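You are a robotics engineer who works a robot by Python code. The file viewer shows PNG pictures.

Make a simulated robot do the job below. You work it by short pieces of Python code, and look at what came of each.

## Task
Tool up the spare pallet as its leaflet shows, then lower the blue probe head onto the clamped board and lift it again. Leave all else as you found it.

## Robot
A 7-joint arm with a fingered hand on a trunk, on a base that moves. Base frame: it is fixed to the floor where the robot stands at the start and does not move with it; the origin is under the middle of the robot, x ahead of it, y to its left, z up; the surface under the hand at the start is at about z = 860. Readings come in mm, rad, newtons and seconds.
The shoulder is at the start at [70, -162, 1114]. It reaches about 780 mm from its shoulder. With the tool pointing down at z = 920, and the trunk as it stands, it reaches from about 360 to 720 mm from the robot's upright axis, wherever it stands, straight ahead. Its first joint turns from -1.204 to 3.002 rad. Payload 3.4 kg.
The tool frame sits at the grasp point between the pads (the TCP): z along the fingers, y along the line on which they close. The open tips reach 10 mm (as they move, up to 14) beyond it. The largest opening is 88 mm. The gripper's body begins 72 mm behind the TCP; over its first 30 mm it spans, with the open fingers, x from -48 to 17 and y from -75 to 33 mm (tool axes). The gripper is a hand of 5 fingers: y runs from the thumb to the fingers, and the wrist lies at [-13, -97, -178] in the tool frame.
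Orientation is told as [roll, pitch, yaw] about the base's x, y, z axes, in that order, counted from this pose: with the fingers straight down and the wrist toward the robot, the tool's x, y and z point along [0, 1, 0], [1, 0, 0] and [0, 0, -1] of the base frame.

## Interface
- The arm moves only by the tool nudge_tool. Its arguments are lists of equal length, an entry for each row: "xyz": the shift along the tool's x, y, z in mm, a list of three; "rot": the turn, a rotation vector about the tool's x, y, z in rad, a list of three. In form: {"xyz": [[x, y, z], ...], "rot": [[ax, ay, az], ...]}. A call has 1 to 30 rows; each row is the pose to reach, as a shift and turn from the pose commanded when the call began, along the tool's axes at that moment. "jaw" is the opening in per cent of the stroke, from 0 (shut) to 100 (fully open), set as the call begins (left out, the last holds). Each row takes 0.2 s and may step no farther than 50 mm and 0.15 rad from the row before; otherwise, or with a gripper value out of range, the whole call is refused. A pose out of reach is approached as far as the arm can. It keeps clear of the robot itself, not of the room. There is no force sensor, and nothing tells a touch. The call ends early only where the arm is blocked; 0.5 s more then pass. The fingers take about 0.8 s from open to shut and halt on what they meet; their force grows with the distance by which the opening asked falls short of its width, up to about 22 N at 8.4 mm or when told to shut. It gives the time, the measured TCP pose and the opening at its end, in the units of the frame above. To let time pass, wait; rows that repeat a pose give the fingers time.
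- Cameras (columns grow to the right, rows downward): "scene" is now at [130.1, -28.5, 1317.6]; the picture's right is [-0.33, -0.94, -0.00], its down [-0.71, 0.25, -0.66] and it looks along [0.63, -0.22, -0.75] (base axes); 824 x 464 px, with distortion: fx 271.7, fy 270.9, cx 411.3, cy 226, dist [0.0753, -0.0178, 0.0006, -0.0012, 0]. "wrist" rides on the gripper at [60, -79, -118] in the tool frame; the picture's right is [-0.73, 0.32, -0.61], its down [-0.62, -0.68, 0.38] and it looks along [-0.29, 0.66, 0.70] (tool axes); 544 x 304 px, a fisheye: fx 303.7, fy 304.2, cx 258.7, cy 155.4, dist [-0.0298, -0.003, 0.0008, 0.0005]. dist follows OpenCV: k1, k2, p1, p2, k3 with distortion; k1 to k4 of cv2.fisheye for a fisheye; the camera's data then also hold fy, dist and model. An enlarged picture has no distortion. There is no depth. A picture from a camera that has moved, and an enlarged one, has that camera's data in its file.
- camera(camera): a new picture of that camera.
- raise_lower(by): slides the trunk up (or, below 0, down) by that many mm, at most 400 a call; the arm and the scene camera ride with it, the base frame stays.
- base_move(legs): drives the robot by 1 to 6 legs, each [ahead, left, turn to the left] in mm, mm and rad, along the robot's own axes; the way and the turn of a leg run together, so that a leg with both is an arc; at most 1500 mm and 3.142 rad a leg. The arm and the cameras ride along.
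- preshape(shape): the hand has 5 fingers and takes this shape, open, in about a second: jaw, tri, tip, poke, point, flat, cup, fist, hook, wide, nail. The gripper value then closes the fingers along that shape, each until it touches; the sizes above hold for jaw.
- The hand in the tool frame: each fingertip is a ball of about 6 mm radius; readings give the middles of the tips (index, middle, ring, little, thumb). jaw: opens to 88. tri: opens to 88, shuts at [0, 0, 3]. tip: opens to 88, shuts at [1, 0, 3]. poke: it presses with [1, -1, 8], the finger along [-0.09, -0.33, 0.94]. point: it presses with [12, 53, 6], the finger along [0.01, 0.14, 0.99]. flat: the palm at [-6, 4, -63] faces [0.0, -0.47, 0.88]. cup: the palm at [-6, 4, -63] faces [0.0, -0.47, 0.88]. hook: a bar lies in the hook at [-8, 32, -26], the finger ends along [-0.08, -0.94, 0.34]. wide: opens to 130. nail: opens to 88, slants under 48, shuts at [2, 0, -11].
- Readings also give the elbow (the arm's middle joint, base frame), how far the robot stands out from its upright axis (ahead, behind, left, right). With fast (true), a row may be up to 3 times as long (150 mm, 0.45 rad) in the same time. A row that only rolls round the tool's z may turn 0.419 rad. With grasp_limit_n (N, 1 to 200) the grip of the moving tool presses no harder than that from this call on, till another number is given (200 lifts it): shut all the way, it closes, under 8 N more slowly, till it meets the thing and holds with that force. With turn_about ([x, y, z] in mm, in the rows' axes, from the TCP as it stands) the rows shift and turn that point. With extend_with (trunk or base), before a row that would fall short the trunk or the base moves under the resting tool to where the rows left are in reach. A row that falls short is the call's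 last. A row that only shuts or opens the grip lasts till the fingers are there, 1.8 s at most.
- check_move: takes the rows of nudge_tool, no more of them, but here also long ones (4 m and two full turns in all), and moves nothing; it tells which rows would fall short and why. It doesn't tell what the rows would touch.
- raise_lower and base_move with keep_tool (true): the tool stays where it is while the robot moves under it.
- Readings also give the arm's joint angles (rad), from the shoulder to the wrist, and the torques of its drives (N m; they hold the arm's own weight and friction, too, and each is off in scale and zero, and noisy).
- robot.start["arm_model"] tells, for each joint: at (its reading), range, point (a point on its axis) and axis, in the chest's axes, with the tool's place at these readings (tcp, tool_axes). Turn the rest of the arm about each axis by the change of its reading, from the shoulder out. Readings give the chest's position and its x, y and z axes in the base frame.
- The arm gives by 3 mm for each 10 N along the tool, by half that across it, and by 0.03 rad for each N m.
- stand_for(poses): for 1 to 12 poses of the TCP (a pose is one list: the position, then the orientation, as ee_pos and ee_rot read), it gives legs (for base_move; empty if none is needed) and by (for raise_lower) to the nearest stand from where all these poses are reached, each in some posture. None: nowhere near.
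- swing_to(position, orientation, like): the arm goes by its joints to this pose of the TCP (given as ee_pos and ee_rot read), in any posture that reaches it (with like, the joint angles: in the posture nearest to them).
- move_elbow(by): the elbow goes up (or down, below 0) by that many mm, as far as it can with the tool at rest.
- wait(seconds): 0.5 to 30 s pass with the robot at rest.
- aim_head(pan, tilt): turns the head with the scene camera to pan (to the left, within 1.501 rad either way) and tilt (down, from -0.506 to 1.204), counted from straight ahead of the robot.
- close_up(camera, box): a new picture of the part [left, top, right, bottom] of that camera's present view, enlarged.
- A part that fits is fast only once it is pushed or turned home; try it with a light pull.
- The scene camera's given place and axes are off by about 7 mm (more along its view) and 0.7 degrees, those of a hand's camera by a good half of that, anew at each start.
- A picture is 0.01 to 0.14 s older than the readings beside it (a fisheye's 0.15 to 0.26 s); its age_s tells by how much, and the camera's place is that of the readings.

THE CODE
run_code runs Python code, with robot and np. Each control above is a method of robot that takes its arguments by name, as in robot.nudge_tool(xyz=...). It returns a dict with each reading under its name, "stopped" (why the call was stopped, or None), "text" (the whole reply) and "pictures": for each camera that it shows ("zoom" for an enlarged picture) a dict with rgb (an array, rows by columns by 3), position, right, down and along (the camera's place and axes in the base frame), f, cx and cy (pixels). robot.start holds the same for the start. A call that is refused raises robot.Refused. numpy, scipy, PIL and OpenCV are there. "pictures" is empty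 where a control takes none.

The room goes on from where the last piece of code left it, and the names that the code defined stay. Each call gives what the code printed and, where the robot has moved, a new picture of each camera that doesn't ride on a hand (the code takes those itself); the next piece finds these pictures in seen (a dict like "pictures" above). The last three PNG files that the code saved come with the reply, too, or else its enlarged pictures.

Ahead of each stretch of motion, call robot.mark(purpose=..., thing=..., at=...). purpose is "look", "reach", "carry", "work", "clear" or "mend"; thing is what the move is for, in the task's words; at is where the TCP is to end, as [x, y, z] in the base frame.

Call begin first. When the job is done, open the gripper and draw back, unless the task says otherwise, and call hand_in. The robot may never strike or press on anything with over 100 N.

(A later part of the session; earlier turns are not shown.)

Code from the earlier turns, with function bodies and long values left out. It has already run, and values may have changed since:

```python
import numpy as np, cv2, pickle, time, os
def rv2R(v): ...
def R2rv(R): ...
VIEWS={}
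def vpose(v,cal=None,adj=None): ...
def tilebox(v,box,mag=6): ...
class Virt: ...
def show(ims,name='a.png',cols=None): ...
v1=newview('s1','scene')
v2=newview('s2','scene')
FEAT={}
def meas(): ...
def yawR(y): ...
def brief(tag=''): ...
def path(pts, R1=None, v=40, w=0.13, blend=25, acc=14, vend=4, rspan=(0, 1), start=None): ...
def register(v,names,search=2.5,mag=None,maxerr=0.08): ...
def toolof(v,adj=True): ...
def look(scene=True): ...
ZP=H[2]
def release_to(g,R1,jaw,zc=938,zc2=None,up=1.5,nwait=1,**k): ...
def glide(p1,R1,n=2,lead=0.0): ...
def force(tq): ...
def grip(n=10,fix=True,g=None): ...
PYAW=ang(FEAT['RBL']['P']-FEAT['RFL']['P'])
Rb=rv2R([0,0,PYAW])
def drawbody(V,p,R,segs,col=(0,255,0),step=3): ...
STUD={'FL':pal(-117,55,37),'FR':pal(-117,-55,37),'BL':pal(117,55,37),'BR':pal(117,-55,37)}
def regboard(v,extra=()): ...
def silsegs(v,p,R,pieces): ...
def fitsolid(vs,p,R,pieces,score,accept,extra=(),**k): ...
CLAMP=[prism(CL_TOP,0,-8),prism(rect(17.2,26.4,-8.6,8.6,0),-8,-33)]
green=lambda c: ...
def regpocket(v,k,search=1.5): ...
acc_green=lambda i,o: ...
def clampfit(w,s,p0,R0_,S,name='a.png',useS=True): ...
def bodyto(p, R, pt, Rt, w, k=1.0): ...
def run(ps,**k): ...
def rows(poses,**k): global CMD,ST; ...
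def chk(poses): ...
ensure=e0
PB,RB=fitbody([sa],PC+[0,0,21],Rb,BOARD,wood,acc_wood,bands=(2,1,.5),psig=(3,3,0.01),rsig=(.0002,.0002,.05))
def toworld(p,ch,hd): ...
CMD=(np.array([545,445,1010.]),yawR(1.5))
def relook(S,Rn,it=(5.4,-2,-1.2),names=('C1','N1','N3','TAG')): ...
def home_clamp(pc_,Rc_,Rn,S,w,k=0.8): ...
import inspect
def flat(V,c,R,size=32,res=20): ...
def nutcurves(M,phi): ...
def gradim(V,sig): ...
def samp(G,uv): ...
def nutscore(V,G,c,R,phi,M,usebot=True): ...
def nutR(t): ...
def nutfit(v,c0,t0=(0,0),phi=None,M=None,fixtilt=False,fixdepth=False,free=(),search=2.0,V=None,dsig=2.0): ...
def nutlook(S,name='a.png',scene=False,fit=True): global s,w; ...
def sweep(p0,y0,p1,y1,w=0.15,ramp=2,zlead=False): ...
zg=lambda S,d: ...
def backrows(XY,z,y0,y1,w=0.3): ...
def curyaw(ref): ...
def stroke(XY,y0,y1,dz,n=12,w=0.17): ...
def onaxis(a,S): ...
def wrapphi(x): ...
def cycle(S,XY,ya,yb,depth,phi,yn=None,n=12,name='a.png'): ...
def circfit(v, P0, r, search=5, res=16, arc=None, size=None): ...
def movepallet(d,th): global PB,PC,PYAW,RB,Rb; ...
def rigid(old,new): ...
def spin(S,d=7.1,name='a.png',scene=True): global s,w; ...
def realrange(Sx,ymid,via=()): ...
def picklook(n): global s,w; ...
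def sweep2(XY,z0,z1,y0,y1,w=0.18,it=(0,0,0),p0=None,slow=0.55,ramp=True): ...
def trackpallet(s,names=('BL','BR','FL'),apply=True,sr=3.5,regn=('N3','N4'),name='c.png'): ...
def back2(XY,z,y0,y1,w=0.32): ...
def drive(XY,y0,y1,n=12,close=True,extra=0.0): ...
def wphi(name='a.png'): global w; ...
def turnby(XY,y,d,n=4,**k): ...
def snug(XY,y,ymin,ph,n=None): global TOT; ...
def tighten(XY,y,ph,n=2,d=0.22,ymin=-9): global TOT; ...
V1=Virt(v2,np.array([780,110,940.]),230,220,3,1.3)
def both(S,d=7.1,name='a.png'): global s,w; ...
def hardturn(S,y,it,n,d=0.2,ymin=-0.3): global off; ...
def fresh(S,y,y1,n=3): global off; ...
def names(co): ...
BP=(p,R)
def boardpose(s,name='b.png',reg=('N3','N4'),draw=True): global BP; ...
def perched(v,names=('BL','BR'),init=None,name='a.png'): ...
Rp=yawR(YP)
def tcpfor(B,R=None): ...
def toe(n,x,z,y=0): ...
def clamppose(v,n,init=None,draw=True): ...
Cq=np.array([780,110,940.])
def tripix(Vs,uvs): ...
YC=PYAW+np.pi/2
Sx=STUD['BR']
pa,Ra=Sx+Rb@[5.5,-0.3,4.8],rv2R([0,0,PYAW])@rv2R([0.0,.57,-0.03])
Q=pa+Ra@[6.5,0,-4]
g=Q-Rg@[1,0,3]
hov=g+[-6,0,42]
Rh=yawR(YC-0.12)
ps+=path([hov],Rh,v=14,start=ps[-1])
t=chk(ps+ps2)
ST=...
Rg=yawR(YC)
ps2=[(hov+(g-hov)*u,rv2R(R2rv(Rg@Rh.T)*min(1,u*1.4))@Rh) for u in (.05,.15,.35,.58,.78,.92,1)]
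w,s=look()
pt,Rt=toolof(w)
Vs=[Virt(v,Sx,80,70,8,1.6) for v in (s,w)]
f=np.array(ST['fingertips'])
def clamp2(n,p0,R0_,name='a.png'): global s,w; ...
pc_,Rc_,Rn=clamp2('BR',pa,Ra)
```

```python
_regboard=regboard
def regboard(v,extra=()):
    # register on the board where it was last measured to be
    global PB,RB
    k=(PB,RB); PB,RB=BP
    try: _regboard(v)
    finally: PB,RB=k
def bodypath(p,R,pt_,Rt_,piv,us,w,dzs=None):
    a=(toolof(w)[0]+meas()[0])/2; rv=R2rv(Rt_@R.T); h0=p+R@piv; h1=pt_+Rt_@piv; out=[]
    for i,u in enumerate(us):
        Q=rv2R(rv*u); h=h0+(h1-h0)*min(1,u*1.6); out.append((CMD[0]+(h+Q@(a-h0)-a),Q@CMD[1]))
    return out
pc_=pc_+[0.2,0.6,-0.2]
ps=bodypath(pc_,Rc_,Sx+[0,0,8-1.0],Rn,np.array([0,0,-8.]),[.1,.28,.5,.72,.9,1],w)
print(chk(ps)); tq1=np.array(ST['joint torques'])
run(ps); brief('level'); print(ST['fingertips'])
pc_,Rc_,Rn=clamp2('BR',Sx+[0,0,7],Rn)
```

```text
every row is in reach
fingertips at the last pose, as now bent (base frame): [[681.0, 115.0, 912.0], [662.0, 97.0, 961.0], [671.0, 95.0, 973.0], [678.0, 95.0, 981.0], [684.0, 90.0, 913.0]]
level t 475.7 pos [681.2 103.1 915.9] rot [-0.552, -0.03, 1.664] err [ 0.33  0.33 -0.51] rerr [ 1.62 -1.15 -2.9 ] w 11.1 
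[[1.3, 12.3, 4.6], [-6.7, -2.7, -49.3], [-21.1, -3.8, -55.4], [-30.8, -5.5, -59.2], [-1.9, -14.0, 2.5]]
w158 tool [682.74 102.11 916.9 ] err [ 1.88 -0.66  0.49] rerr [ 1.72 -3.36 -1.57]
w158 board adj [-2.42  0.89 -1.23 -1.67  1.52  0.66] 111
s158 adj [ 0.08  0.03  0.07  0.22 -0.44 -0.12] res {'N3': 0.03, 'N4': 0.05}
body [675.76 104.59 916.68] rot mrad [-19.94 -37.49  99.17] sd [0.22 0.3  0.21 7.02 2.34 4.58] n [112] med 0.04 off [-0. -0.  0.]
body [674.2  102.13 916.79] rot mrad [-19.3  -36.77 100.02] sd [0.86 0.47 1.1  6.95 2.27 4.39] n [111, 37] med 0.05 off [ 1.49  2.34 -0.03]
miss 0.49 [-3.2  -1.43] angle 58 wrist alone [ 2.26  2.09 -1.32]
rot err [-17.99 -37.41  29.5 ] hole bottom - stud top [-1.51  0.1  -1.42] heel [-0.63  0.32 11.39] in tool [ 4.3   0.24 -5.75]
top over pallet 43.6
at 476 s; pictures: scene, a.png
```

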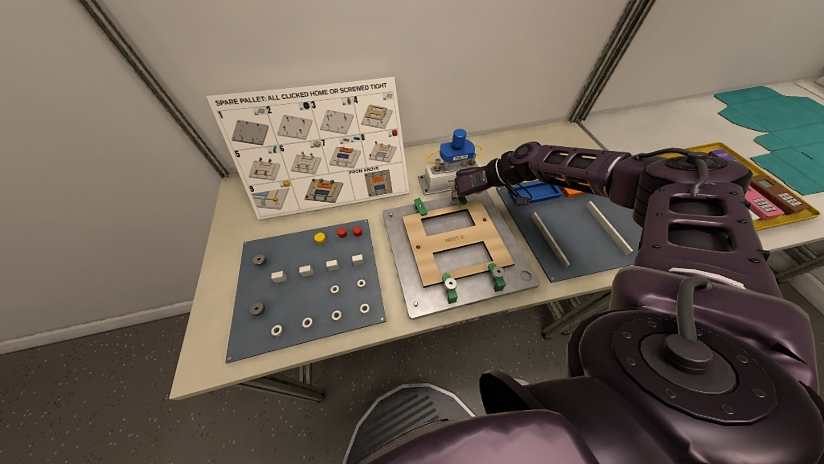

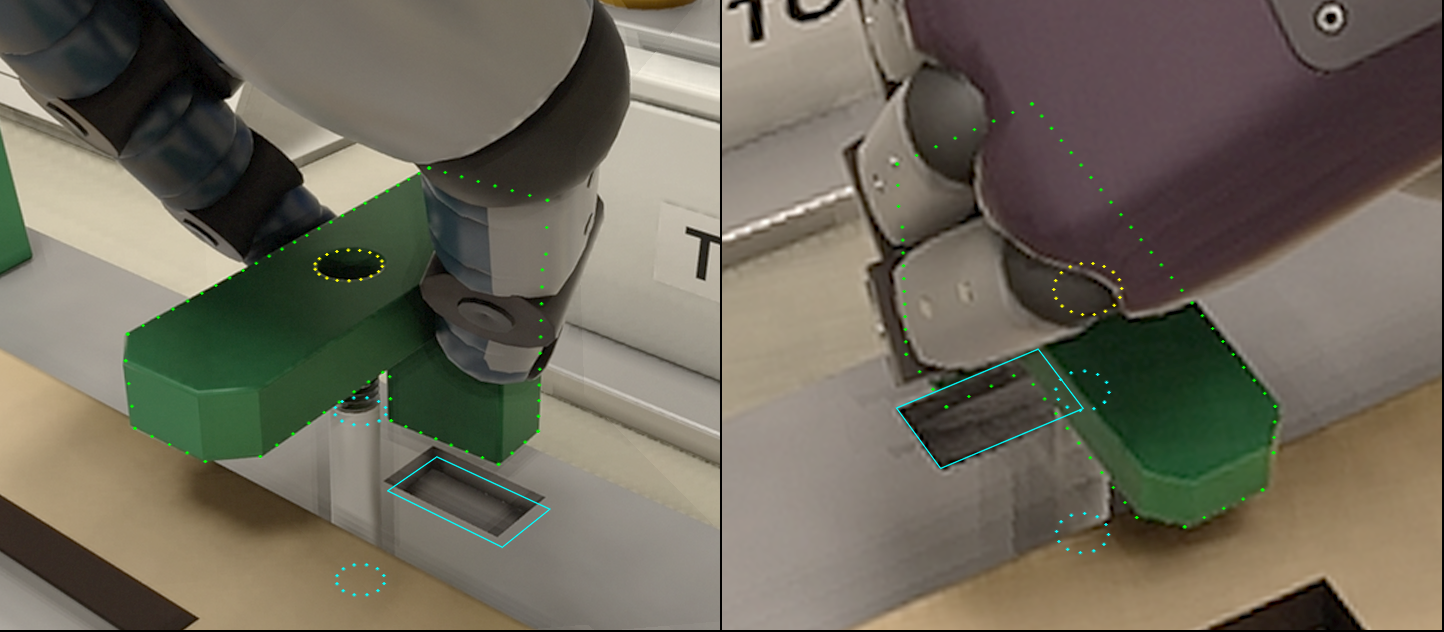

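```python
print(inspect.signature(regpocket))
p1,R1=bodyto(pc_+[0.6,0,0],Rc_,np.array([Sx[0],Sx[1],pc_[2]-1.5]),Rn,w,0.85)
run(glide(p1,R1,1)+[(p1-[0,0,z_],R1) for z_ in (2,4.5,7)]); brief('down'); print(force(tq1))
w,s=look(); boardpose(s,draw=False); tilebox(w,[0,20,300,300],mag=3.5); regboard(w)
pc_,Rc_,Rn=clampfit(w,s,Sx+[0,0,-2],Rn,Sx); print('top over pallet %.1f'%(pc_[2]-ZP))
```

```text
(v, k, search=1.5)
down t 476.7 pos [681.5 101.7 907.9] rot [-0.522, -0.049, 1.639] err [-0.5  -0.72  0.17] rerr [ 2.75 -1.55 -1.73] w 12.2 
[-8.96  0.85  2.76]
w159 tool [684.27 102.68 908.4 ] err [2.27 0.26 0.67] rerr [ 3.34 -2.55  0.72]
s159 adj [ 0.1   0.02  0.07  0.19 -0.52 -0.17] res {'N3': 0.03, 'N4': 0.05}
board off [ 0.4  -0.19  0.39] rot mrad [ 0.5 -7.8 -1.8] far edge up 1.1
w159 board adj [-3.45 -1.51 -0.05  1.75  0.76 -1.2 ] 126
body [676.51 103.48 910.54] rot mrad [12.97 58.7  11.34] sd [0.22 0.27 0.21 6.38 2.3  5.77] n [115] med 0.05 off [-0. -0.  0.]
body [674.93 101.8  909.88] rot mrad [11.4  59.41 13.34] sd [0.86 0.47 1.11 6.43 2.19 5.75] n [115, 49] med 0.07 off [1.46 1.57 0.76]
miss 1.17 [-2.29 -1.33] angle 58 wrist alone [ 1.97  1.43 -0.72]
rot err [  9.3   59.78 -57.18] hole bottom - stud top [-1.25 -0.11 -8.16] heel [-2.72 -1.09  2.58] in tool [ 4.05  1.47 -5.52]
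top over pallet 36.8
at 477 s; pictures: scene, a.png
```

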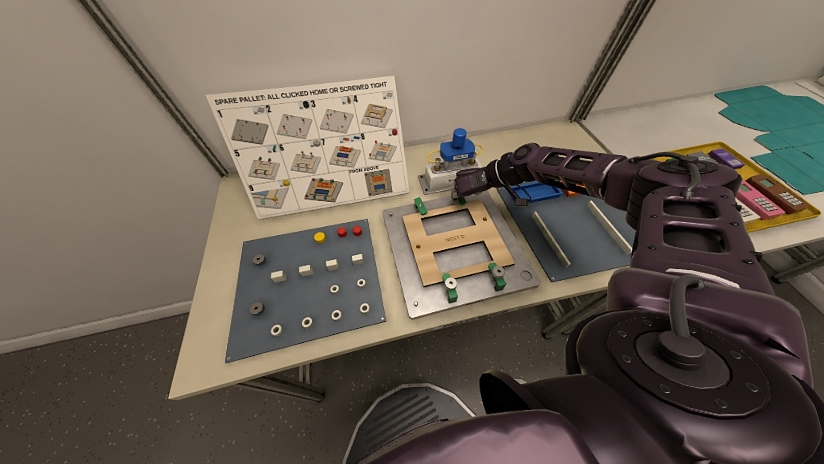

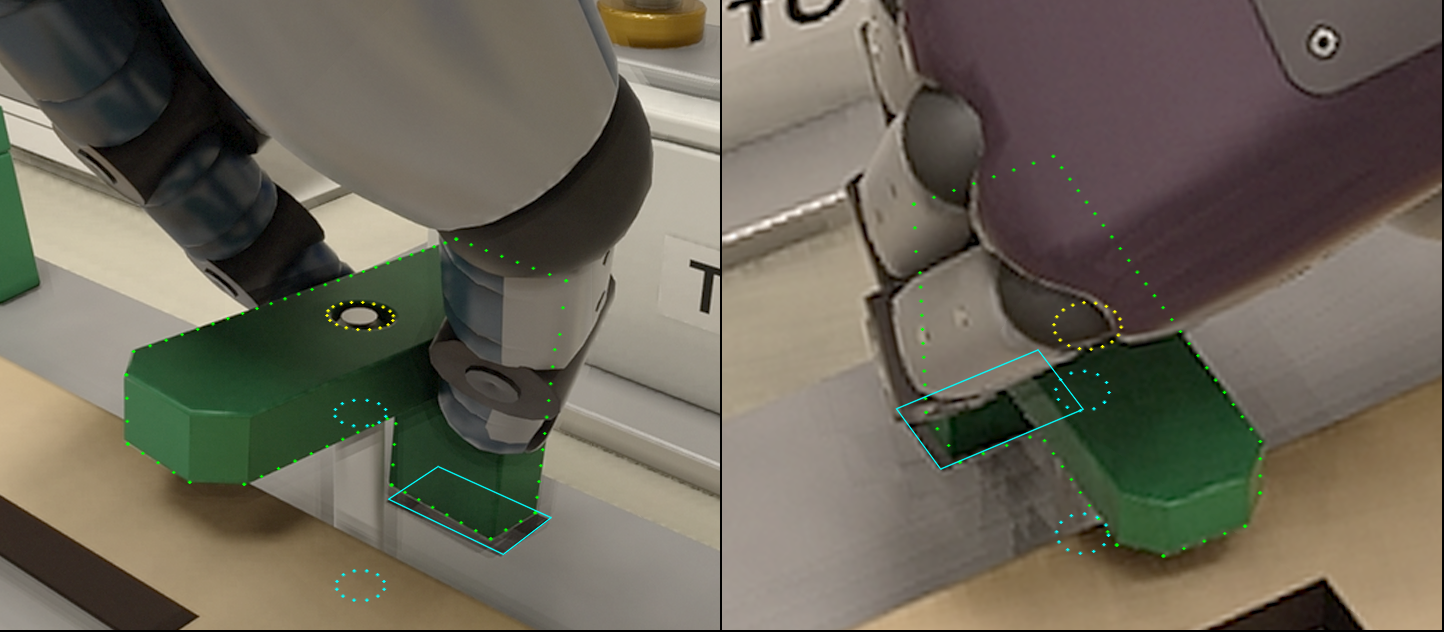

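```python
pc2=np.r_[Sx[:2],pc_[2]]
p1,R1=bodyto(pc2,Rc_,pc2-[0,0,1.5],Rn,w,0.9)
run(glide(p1,R1,2)+[(p1-[0,0,z_],R1) for z_ in (1.2,2.6)]); brief('down'); print(force(tq1))
w,s=look(); tilebox(w,[0,20,300,300],mag=3.5); regboard(w); register(s,['N3','N4'])
pc_,Rc_,Rn=clampfit(w,s,Sx+[0,0,-4],Rn,Sx); print('top over pallet %.1f'%(pc_[2]-ZP))
```

```text
down t 478.4 pos [683.3 103.9 903.5] rot [-0.57, -0.036, 1.694] err [ 1.11  1.21 -0.44] rerr [ 2.76  3.4  -0.11] w 11.6 
[-7.2   0.14  4.9 ]
w160 tool [684.99 102.94 903.54] err [ 2.8   0.25 -0.4 ] rerr [2.4  2.68 0.73]
w160 board adj [-3.95 -0.93 -1.43  2.16  0.04 -1.72] 117
s160 adj [ 0.09  0.01  0.06  0.15 -0.48 -0.16] res {'N3': 0.01, 'N4': 0.06}
body [677.3  105.06 902.62] rot mrad [ 45.2  -38.5   24.02] sd [0.24 0.31 0.22 7.25 3.   6.23] n [94] med 0.04 off [-0. -0.  0.]
body [677.5  103.62 903.51] rot mrad [ 42.9  -36.37  27.98] sd [0.88 0.63 1.15 7.67 3.06 6.43] n [95, 6] med 0.05 off [-0.32  1.3  -0.77]
miss 1.04 [-1.32 -0.66] angle 60 wrist alone [ 0.58  1.13 -1.03]
rot err [ 44.16 -34.84 -42.53] hole bottom - stud top [  1.7    2.02 -15.77] heel [ 2.63  2.15 -2.91] in tool [ 2.87  2.54 -3.31]
top over pallet 29.2
at 478 s; pictures: scene, a.png
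```

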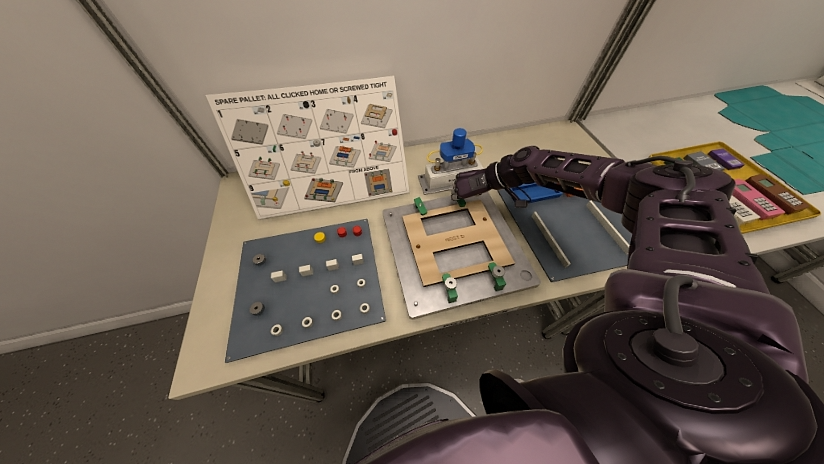

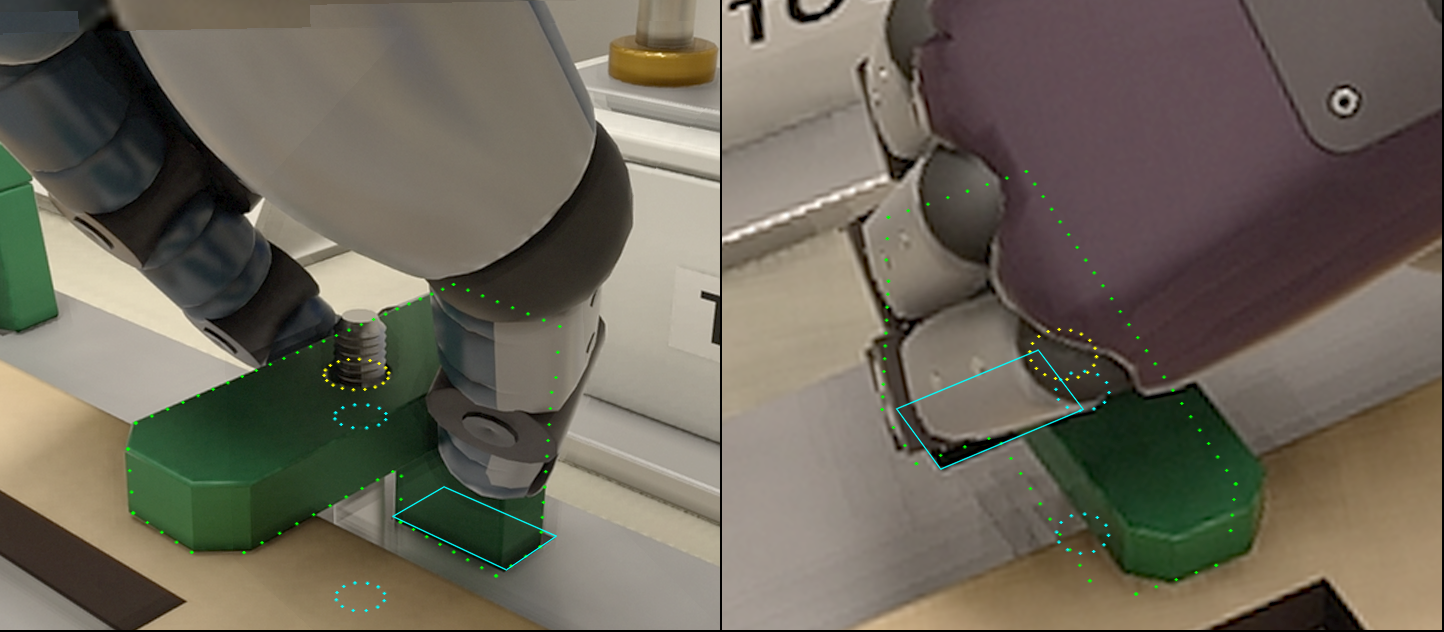

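```python
rows([(CMD[0]-[0,0,1.5],CMD[1])])
Sx=STUD['BL']; pa=np.r_[Sx[:2]+[-0.1,0.6],ZP+31.1]; Ra=Rb@rv2R([-0.18,-0.01,-0.04])
Q=pa+Ra@[6.0,0,-4]; Rg=yawR(YC); g=Q-Rg@[0.5,0,3.5]+[-1,0,0]
robot.mark(purpose='mend',thing='green clamp',at=list(map(float,g)))
release_to(g,Rg,36,zc=938,zc2=934,up=1.0); print(ST['fingertips'])
w,s=look(); boardpose(s,draw=False); pb,Rb_,V2=clamppose(s,'BR'); ensure(w,[Sx-[0,0,10]],30,3); pt,Rt=toolof(w)
f=np.array(ST['fingertips']); print('tips in clamp',[Ra.T@((pt+meas()[0])/2+Rt@f[i]-pa) for i in (0,4)])
show([V2,Virt(w,Sx-[0,0,10],70,70,9,1.6)],'a.png')
```

```text
at grasp t 482.4 pos [673.9 211.6 903.8] rot [0.0, 0.001, 1.643] err [ 0.88 -0.51 -1.38] rerr [-1.   -0.07  1.67] w 31.9 
[[0.1, 21.9, 2.7], [-7.2, -2.9, -39.1], [-20.8, -6.3, -47.4], [-31.2, -6.5, -52.0], [0.2, -21.7, 2.3]]
w161 tool [673.38 212.01 904.45] err [ 0.36 -0.1  -0.73] rerr [0.26 0.49 2.94]
s161 adj [ 0.09  0.02  0.07  0.19 -0.48 -0.15] res {'N3': 0.02, 'N4': 0.06}
board off [ 0.58 -0.26  0.32] rot mrad [ -0.2 -10.4  -2.5] far edge up 1.3
body [676.85 101.66 903.34] rot mrad [ 7.79 51.24 86.3 ] sd [0.58 0.3  0.72 6.75 4.32 3.24] n [114] med 0.07 off []
BR top over pallet 30.5 hole off [0.23 0.02] rot [0.01 0.05 0.02] heel [-1.48  0.67 -3.55] toe under 23.9
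tips in clamp [array([ 5.09, 21.3 , -0.37]), array([  6.82, -21.63,  -7.8 ])]
at 482 s; pictures: scene, a.png
```

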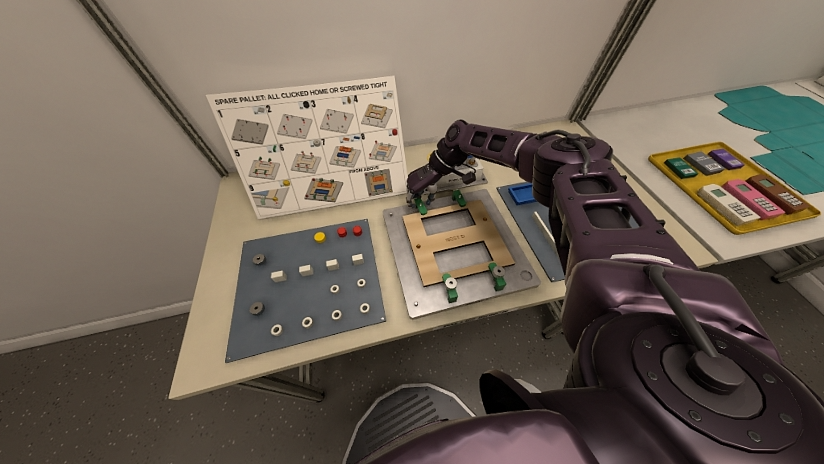

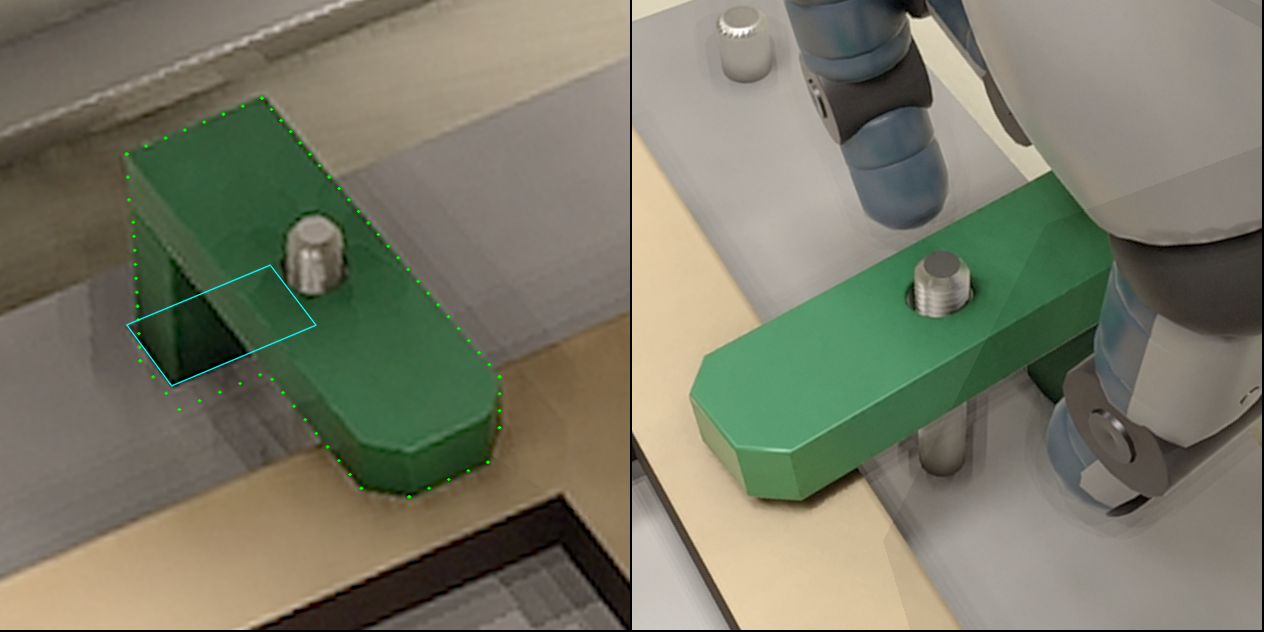

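```python
rows([CMD],jaw=0,grasp_limit_n=10); tq1=np.array(ST['joint torques'])
rows([(CMD[0]+[0,0,z_],CMD[1]) for z_ in (2,4.5)]); brief('lift'); print(ST['fingertips'],force(tq1))
pc_,Rc_,Rn=clamp2('BL',Sx+[0,0,-2],Rb@rv2R([-.08,0,0]))
```

```text
lift t 485.1 pos [674.1 211.4 909.2] rot [-0.002, 0.001, 1.643] err [ 1.08 -0.71 -0.48] rerr [-0.85 -2.07  1.67] w 14.9 
[[-0.3, 13.3, 2.7], [-6.8, -2.0, -48.8], [-21.2, -4.9, -55.1], [-31.7, -4.0, -59.0], [0.7, -13.0, 2.3]] [ 1.48  0.51 -1.34]
w162 tool [673.03 212.96 908.67] err [ 0.01  0.85 -1.01] rerr [ 2.09 -2.47  5.33]
w162 board adj [ 0.69 -1.43  0.14 -0.93 -1.3  -1.71] 128
s162 adj [ 0.1   0.02  0.07  0.18 -0.51 -0.17] res {'N3': 0.02, 'N4': 0.06}
body [667.17 213.29 908.26] rot mrad [-101.68  -63.33   75.86] sd [0.15 0.29 0.39 8.31 8.12 7.48] n [92] med 0.04 off [-0.  0. -0.]
body [668.29 211.45 907.56] rot mrad [-112.53  -36.46   98.58] sd [0.84 0.22 1.02 5.86 3.7  2.54] n [84, 76] med 0.05 off [-0.27  1.93  0.8 ]
miss 0.92 [-2.12 -2.5 ] angle 48 wrist alone [ 0.1   1.3  -1.48]
rot err [-111.13  -40.39   28.12] hole bottom - stud top [-0.14 -0.89 -9.64] heel [ 0.84 -2.99  3.21] in tool [ 6.87  1.18 -0.96]
top over pallet 35.3
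at 485 s; pictures: scene, a.png
```

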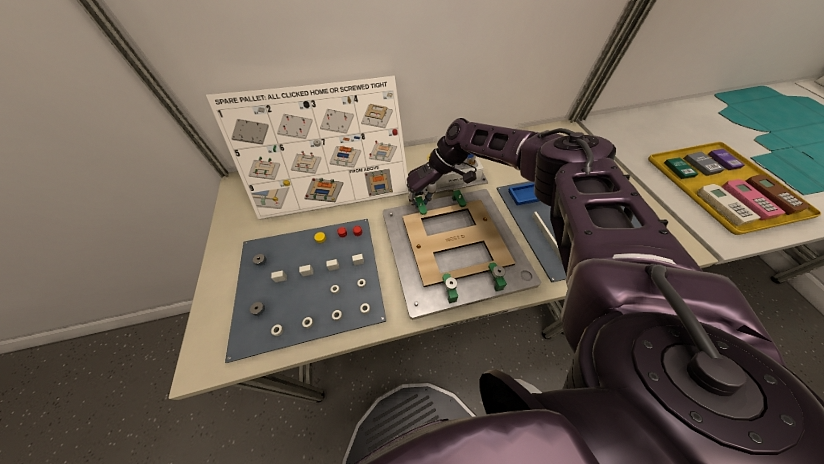

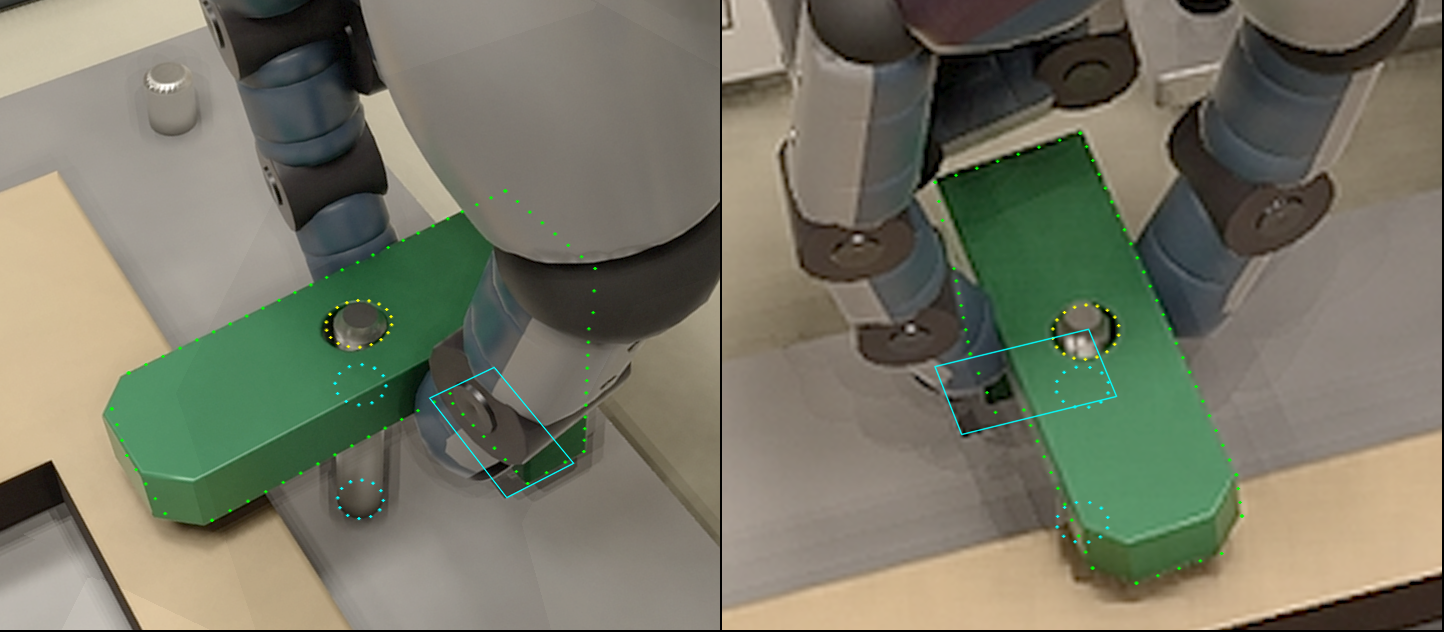

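```python
p1,R1=bodyto(pc_,Rc_,np.r_[Sx[:2],pc_[2]-0.5],Rn,w,0.95)
run(glide(p1,R1,2)+[(p1-[0,0,z_],R1) for z_ in (1.2,2.8,4.3)]); brief('down'); print(force(tq1))
pc_,Rc_,Rn=clamp2('BL',Sx+[0,0,-6],Rb)
```

```text
down t 486.3 pos [673.1 211.  905.3] rot [0.032, -0.109, 1.613] err [-0.34 -1.05  0.76] rerr [ 1.44 -0.34  0.12] w 14.9 
[ 0.27  0.84 -0.67]
w163 tool [674.75 211.83 903.57] err [ 1.32 -0.22 -0.97] rerr [-0.88 -0.25 -1.3 ]
w163 board adj [-0.68 -1.08  1.98  0.56 -2.17  1.26] 131
s163 adj [ 0.1   0.02  0.08  0.24 -0.55 -0.17] res {'N3': 0.03, 'N4': 0.08}
body [667.49 212.77 905.93] rot mrad [ 3.14 -3.86 55.12] sd [0.14 0.33 0.36 8.07 6.99 8.2 ] n [90] med 0.04 off [-0. -0.  0.]
body [667.19 211.11 905.43] rot mrad [ 0.62 14.86 72.23] sd [0.76 0.21 0.96 6.16 3.21 2.4 ] n [88, 72] med 0.06 off [0.79 1.48 0.75]
miss 1.47 [-1.35 -1.14] angle 52 wrist alone [ 0.44  1.27 -0.79]
rot err [ 0.09 14.87  1.69] hole bottom - stud top [ -0.62  -0.5  -12.71] heel [-1.   -0.46 -1.04] in tool [ 7.15  1.02 -0.68]
top over pallet 32.3
at 486 s; pictures: scene, a.png
```

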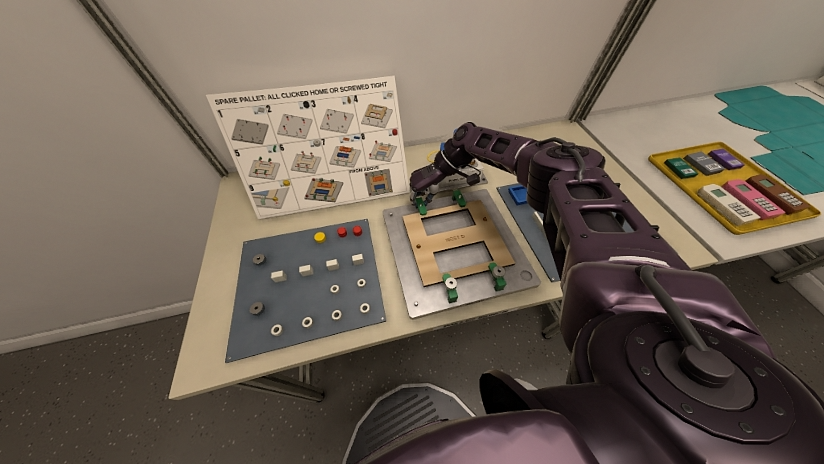

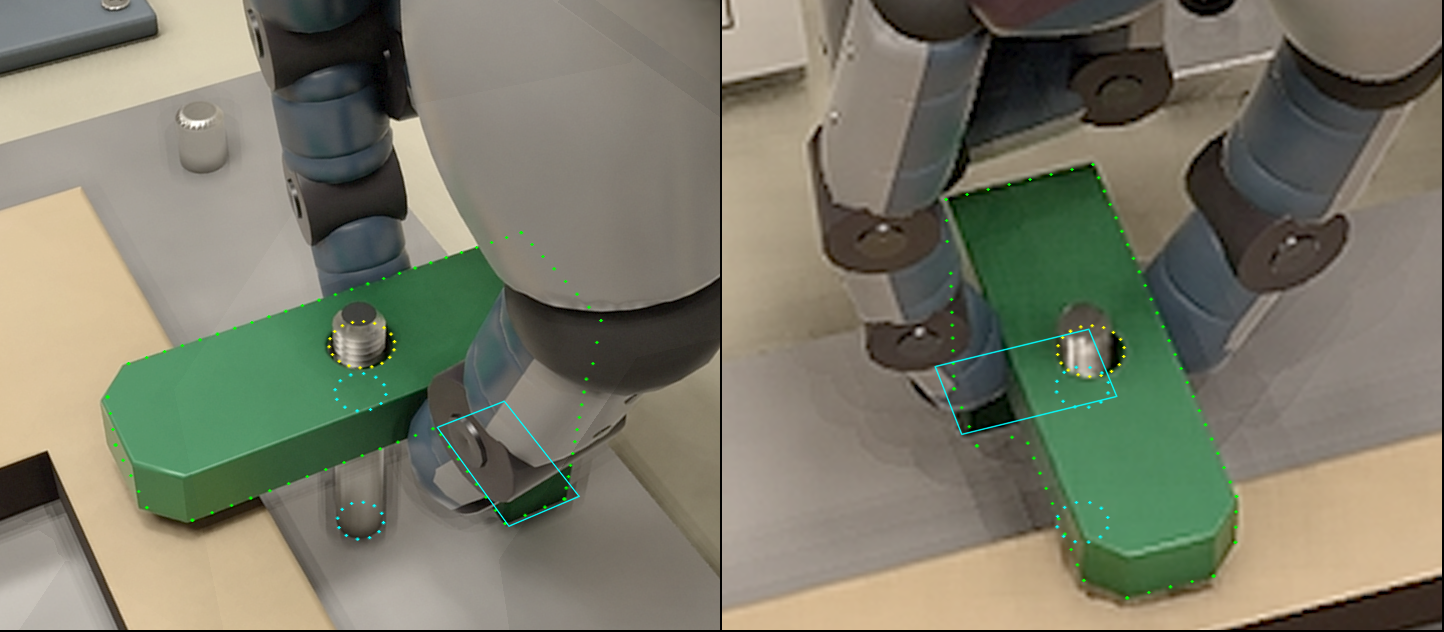

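```python
rows([(CMD[0]-[0,0,z_],CMD[1]) for z_ in (1.6,3.2)])
g=FEAT['N3']['P']+[0,0,-1.2]+[-0.4,0,0]; hov=g+[0,-3,32]
robot.mark(purpose='reach',thing='thumb nut',at=list(map(float,g)))
release_to(hov,yawR(2.0),45,zc=942,zc2=930,up=1.5)
ST=robot.preshape(shape='tri')
w,s=look(); boardpose(s,draw=False,reg=('N4',))
pb,Rb_,V1=clamppose(s,'BL'); pb,Rb_,V2=clamppose(s,'BR'); show([V1,V2],'a.png')
Cq=np.array([800,400,980.]); VL=[Virt(v,Cq,560,420,1.3,1.2) for v in (VIEWS['s152'],v2,v1)]; show(VL,'b.png',2)
```

```text
at grasp t 492.5 pos [476.4 605.3 910.8] rot [0.001, 0.0, 1.997] err [1.22 0.47 0.6 ] rerr [-0.41  0.91 -3.  ] w 39.7 
w164 tool [478.26 605.79 909.  ] err [ 3.08  0.96 -1.2 ] rerr [ 3.12  2.72 -4.87]
board off [0.05 0.11 2.17] rot mrad [ 11.9 -28.    0.3] far edge up 5.0
Traceback (most recent call last):
  File "code207", line 7, in <module>
    pb,Rb_,V1=clamppose(s,'BL'); pb,Rb_,V2=clamppose(s,'BR'); show([V1,V2],'a.png')
              ~~~~~~~~~^^^^^^^^
  File "code191", line 4, in clamppose
    pa,Ra,sg=fitsolid([v],pa,Ra,CLAMP,green,acc_green,bands=(5,3,2,1.2,.6,.5),offsig=0.01,rsig=0.15,psig=1.0)
             ~~~~~~~~^^^^^^^^^^^^^^^^^^^^^^^^^^^^^^^^^^^^^^^^^^^^^^^^^^^^^^^^^^^^^^^^^^^^^^^^^^^^^^^^^^^^^^^^
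ValueError: need at least one array to concatenate
at 495 s; pictures: scene, 1896_zoom.png, 1897_zoom.png, 1898_zoom.png
```

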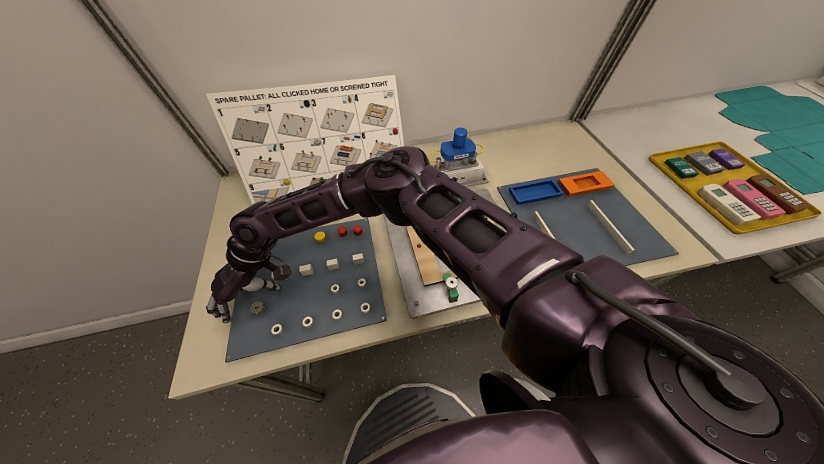

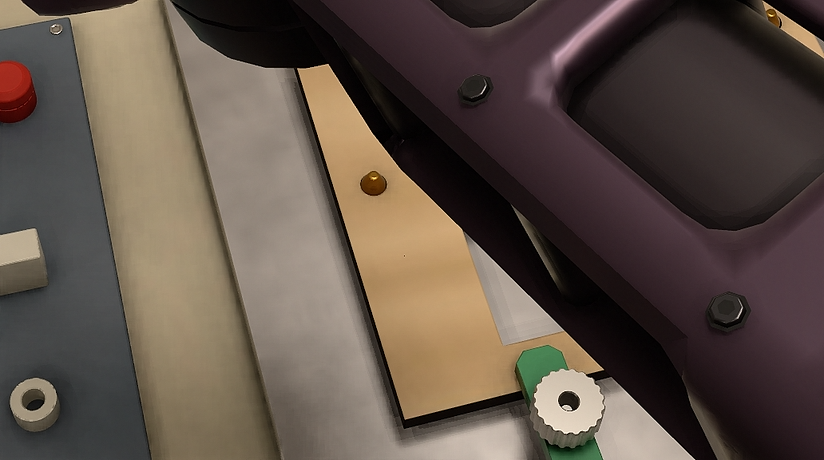

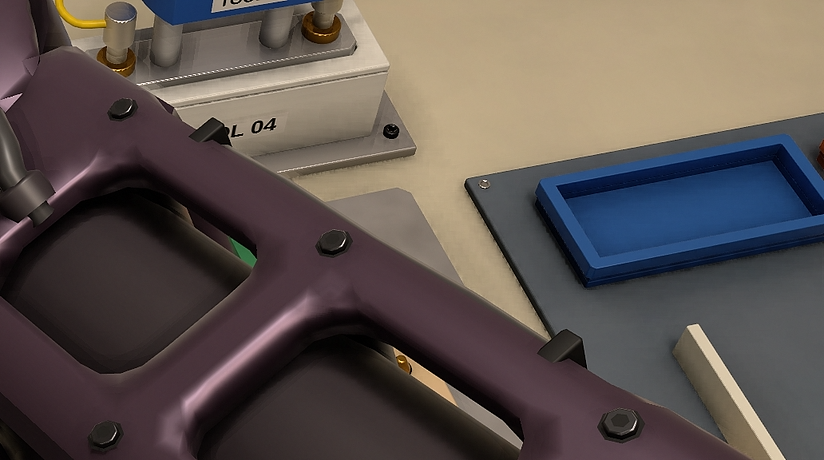

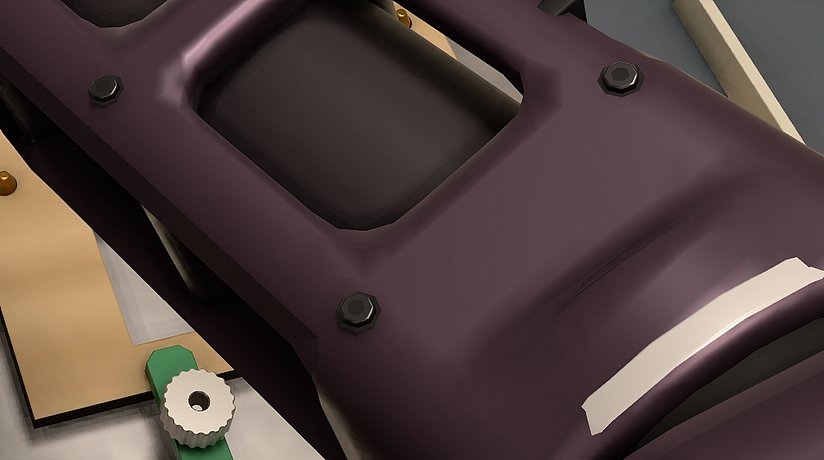

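```python
BP=(PB+[0.5,-0.2,0.4],rv2R([0,-0.0095,-0.002])@RB)
Cq=np.array([800,400,980.]); VL=[Virt(v,Cq,560,420,1.3,1.2) for v in (VIEWS['s152'],v2,v1)]; show(VL,'b.png',2)
c=CMD[0]; run([(c+(g-c)*u,CMD[1]) for u in (.12,.35,.62,.83,.95,1)],jaw=47); brief('at nut')
a,it=picklook('N3')
```

```text
at nut t 498.7 pos [475.4 607.7 877.6] rot [0.002, 0.0, 1.997] err [ 0.22 -0.13 -0.6 ] rerr [-0.83  1.82 -3.  ] w 41.1 
w165 tool [477.22 610.1  877.57] err [ 2.04  2.27 -0.63] rerr [ 1.41  0.97 -4.33]
nut in tool [ 0.66 -0.75 -3.07] phi 0.23489235343435447
at 499 s; pictures: scene, b.png, a.png
```

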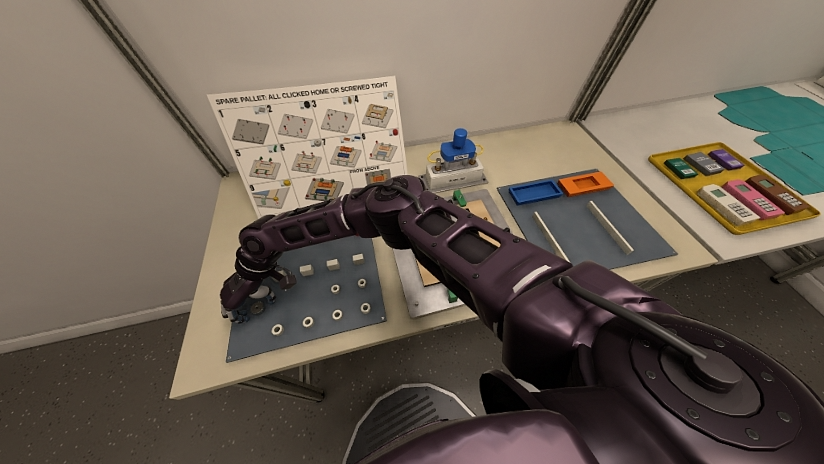

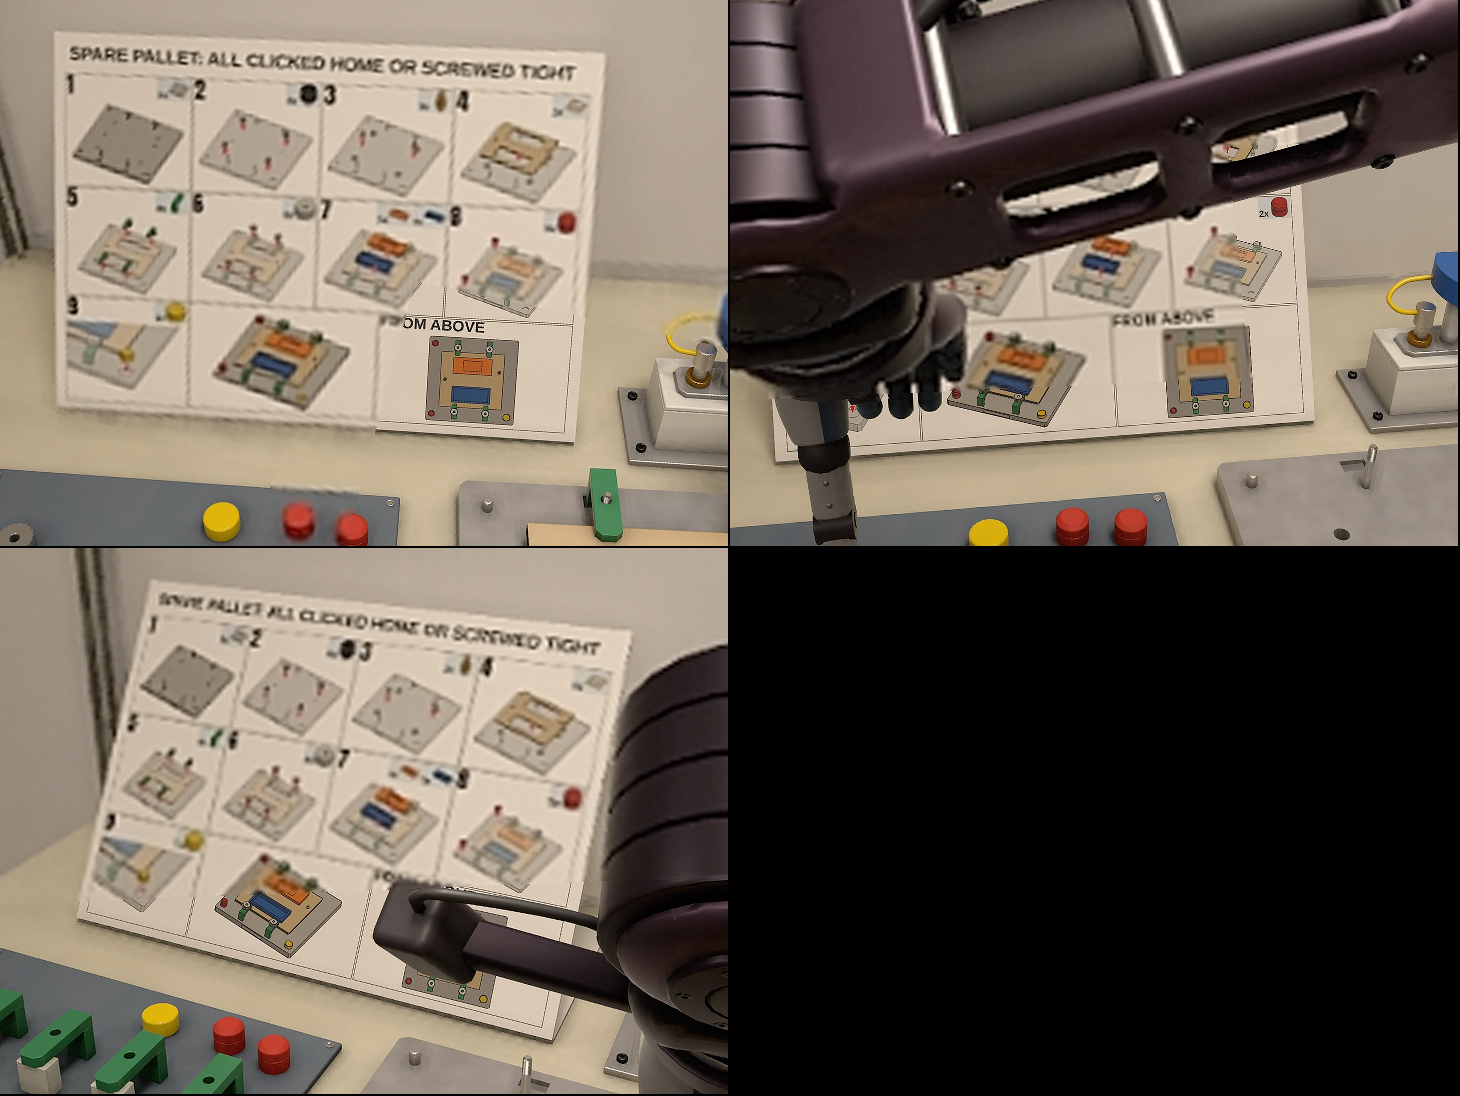

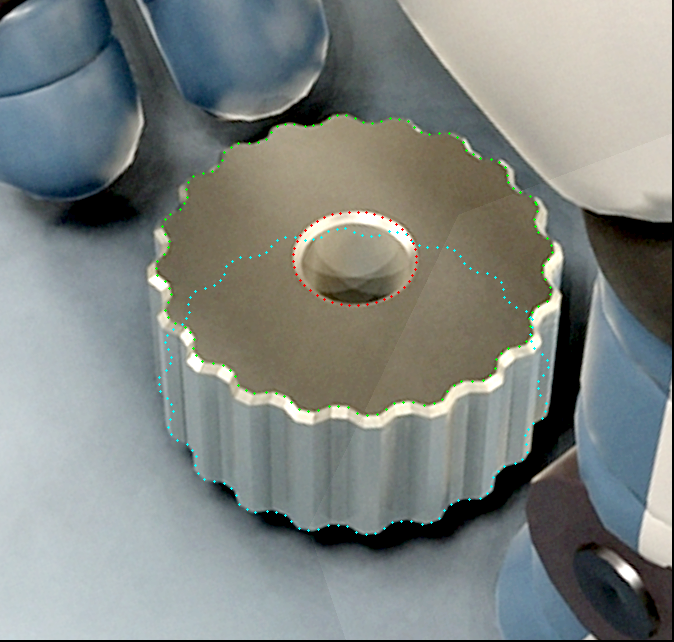

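```python
grip(12,fix=False)
w=look(False); pt,Rt=toolof(w); it0=it+(Rt.T@(vpose(w)[0]-pt)-it)/np.linalg.norm(Rt.T@(vpose(w)[0]-pt)-it)*((it[2]+1.8)/0.76)
a1=nutfit(w,pt+Rt@it0,fixdepth=True); INT=Rt.T@(a1['c']-pt); print('in tool',INT,a1['t'])
LF={}
for n,uv in dict(BR=[(574,441),(583,421),(555,491)],TR=[(605,54),None,(632,83)],TL=[(56,32),None,(150,33)],BL=[(57,408),(46,460),(78,372)]).items():
    LF[n],e=tripix(VL,uv); print(n,LF[n].round(),e)
def dleaf(P):
    o=LF['BR']; u=LF['BL']-o; v=LF['TR']-o; A=np.c_[u,v]; k=np.clip(np.linalg.lstsq(A,P-o,rcond=None)[0],0,1); return np.linalg.norm(P-o-A@k)
def dbox(P,lo,hi): return np.linalg.norm(np.maximum(0,np.maximum(np.array(lo)-P,P-np.array(hi))))
def dprobe(P): return min(dbox(P,[756,40,860],[815,130,982]),dbox(P,[769,70,980],[803,104,1030]),dbox(P,[756,5,860],[815,166,911]),dbox(P,[775,5,900],[795,170,975]))
HS=[([60,-79,-118],30),([-13,-97,-178],48),([-15,-60,-130],45),([-30,15,-80],24),([-30,-30,-95],26),([0,15,-85],22),([-36,5,-50],18),([30,-85,-150],25),([70,-90,-150],15)]
def clear(p,R): return min((min(dleaf(p+R@np.array(c_,float)),dprobe(p+R@np.array(c_,float)))-r_,i) for i,(c_,r_) in enumerate(HS))
for n in ('BL','BR'):
    print(n,[(round(y_,1),round(clear(STUD[n]+[0,0,8],yawR(y_))[0]),clear(STUD[n]+[0,0,8],yawR(y_))[1]) for y_ in np.arange(2.2,-2.1,-.4)])
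```

```text
grip t 500.0 pos [475.7 607.6 877.5] rot [0.001, 0.0, 1.997] err [ 0.52 -0.23 -0.7 ] rerr [-0.41  0.91 -3.  ] w 20.5 
[[8.0, 13.6, 3.4], [-8.5, 14.2, 3.1], [-20.8, -5.9, -49.4], [-29.7, -6.8, -52.8], [-0.9, -17.7, 1.9]]
w166 tool [477.45 610.1  877.49] err [ 2.27  2.27 -0.71] rerr [ 1.4  -0.11 -4.37]
in tool [-1.12 -1.06 -1.5 ] [0.04 0.04]
BR [760. 225. 860.] [0.54, 0.96, 1.47]
TR [ 902.  234. 1125.] [0.29, 0.29]
TL [ 878.  649. 1125.] [1.24, 1.24]
BL [738. 646. 860.] [0.62, 1.43, 0.98]
BL [(np.float64(2.2), 36, 1), (np.float64(1.8), 47, 2), (np.float64(1.4), 60, 4), (np.float64(1.0), 61, 6), (np.float64(0.6), 62, 3), (np.float64(0.2), 65, 3), (np.float64(-0.2), 71, 3), (np.float64(-0.6), 82, 3), (np.float64(-1.0), 86, 5), (np.float64(-1.4), 89, 5), (np.float64(-1.8), 66, 0)]
BR [(np.float64(2.2), 6, 2), (np.float64(1.8), 27, 2), (np.float64(1.4), 26, 6), (np.float64(1.0), 26, 3), (np.float64(0.6), 30, 3), (np.float64(0.2), 39, 3), (np.float64(-0.2), 48, 5), (np.float64(-0.6), 50, 5), (np.float64(-1.0), 54, 5), (np.float64(-1.4), 55, 0), (np.float64(-1.8), 34, 0)]
at 500 s; pictures: scene, 1909_zoom.png, 1910_zoom.png
```

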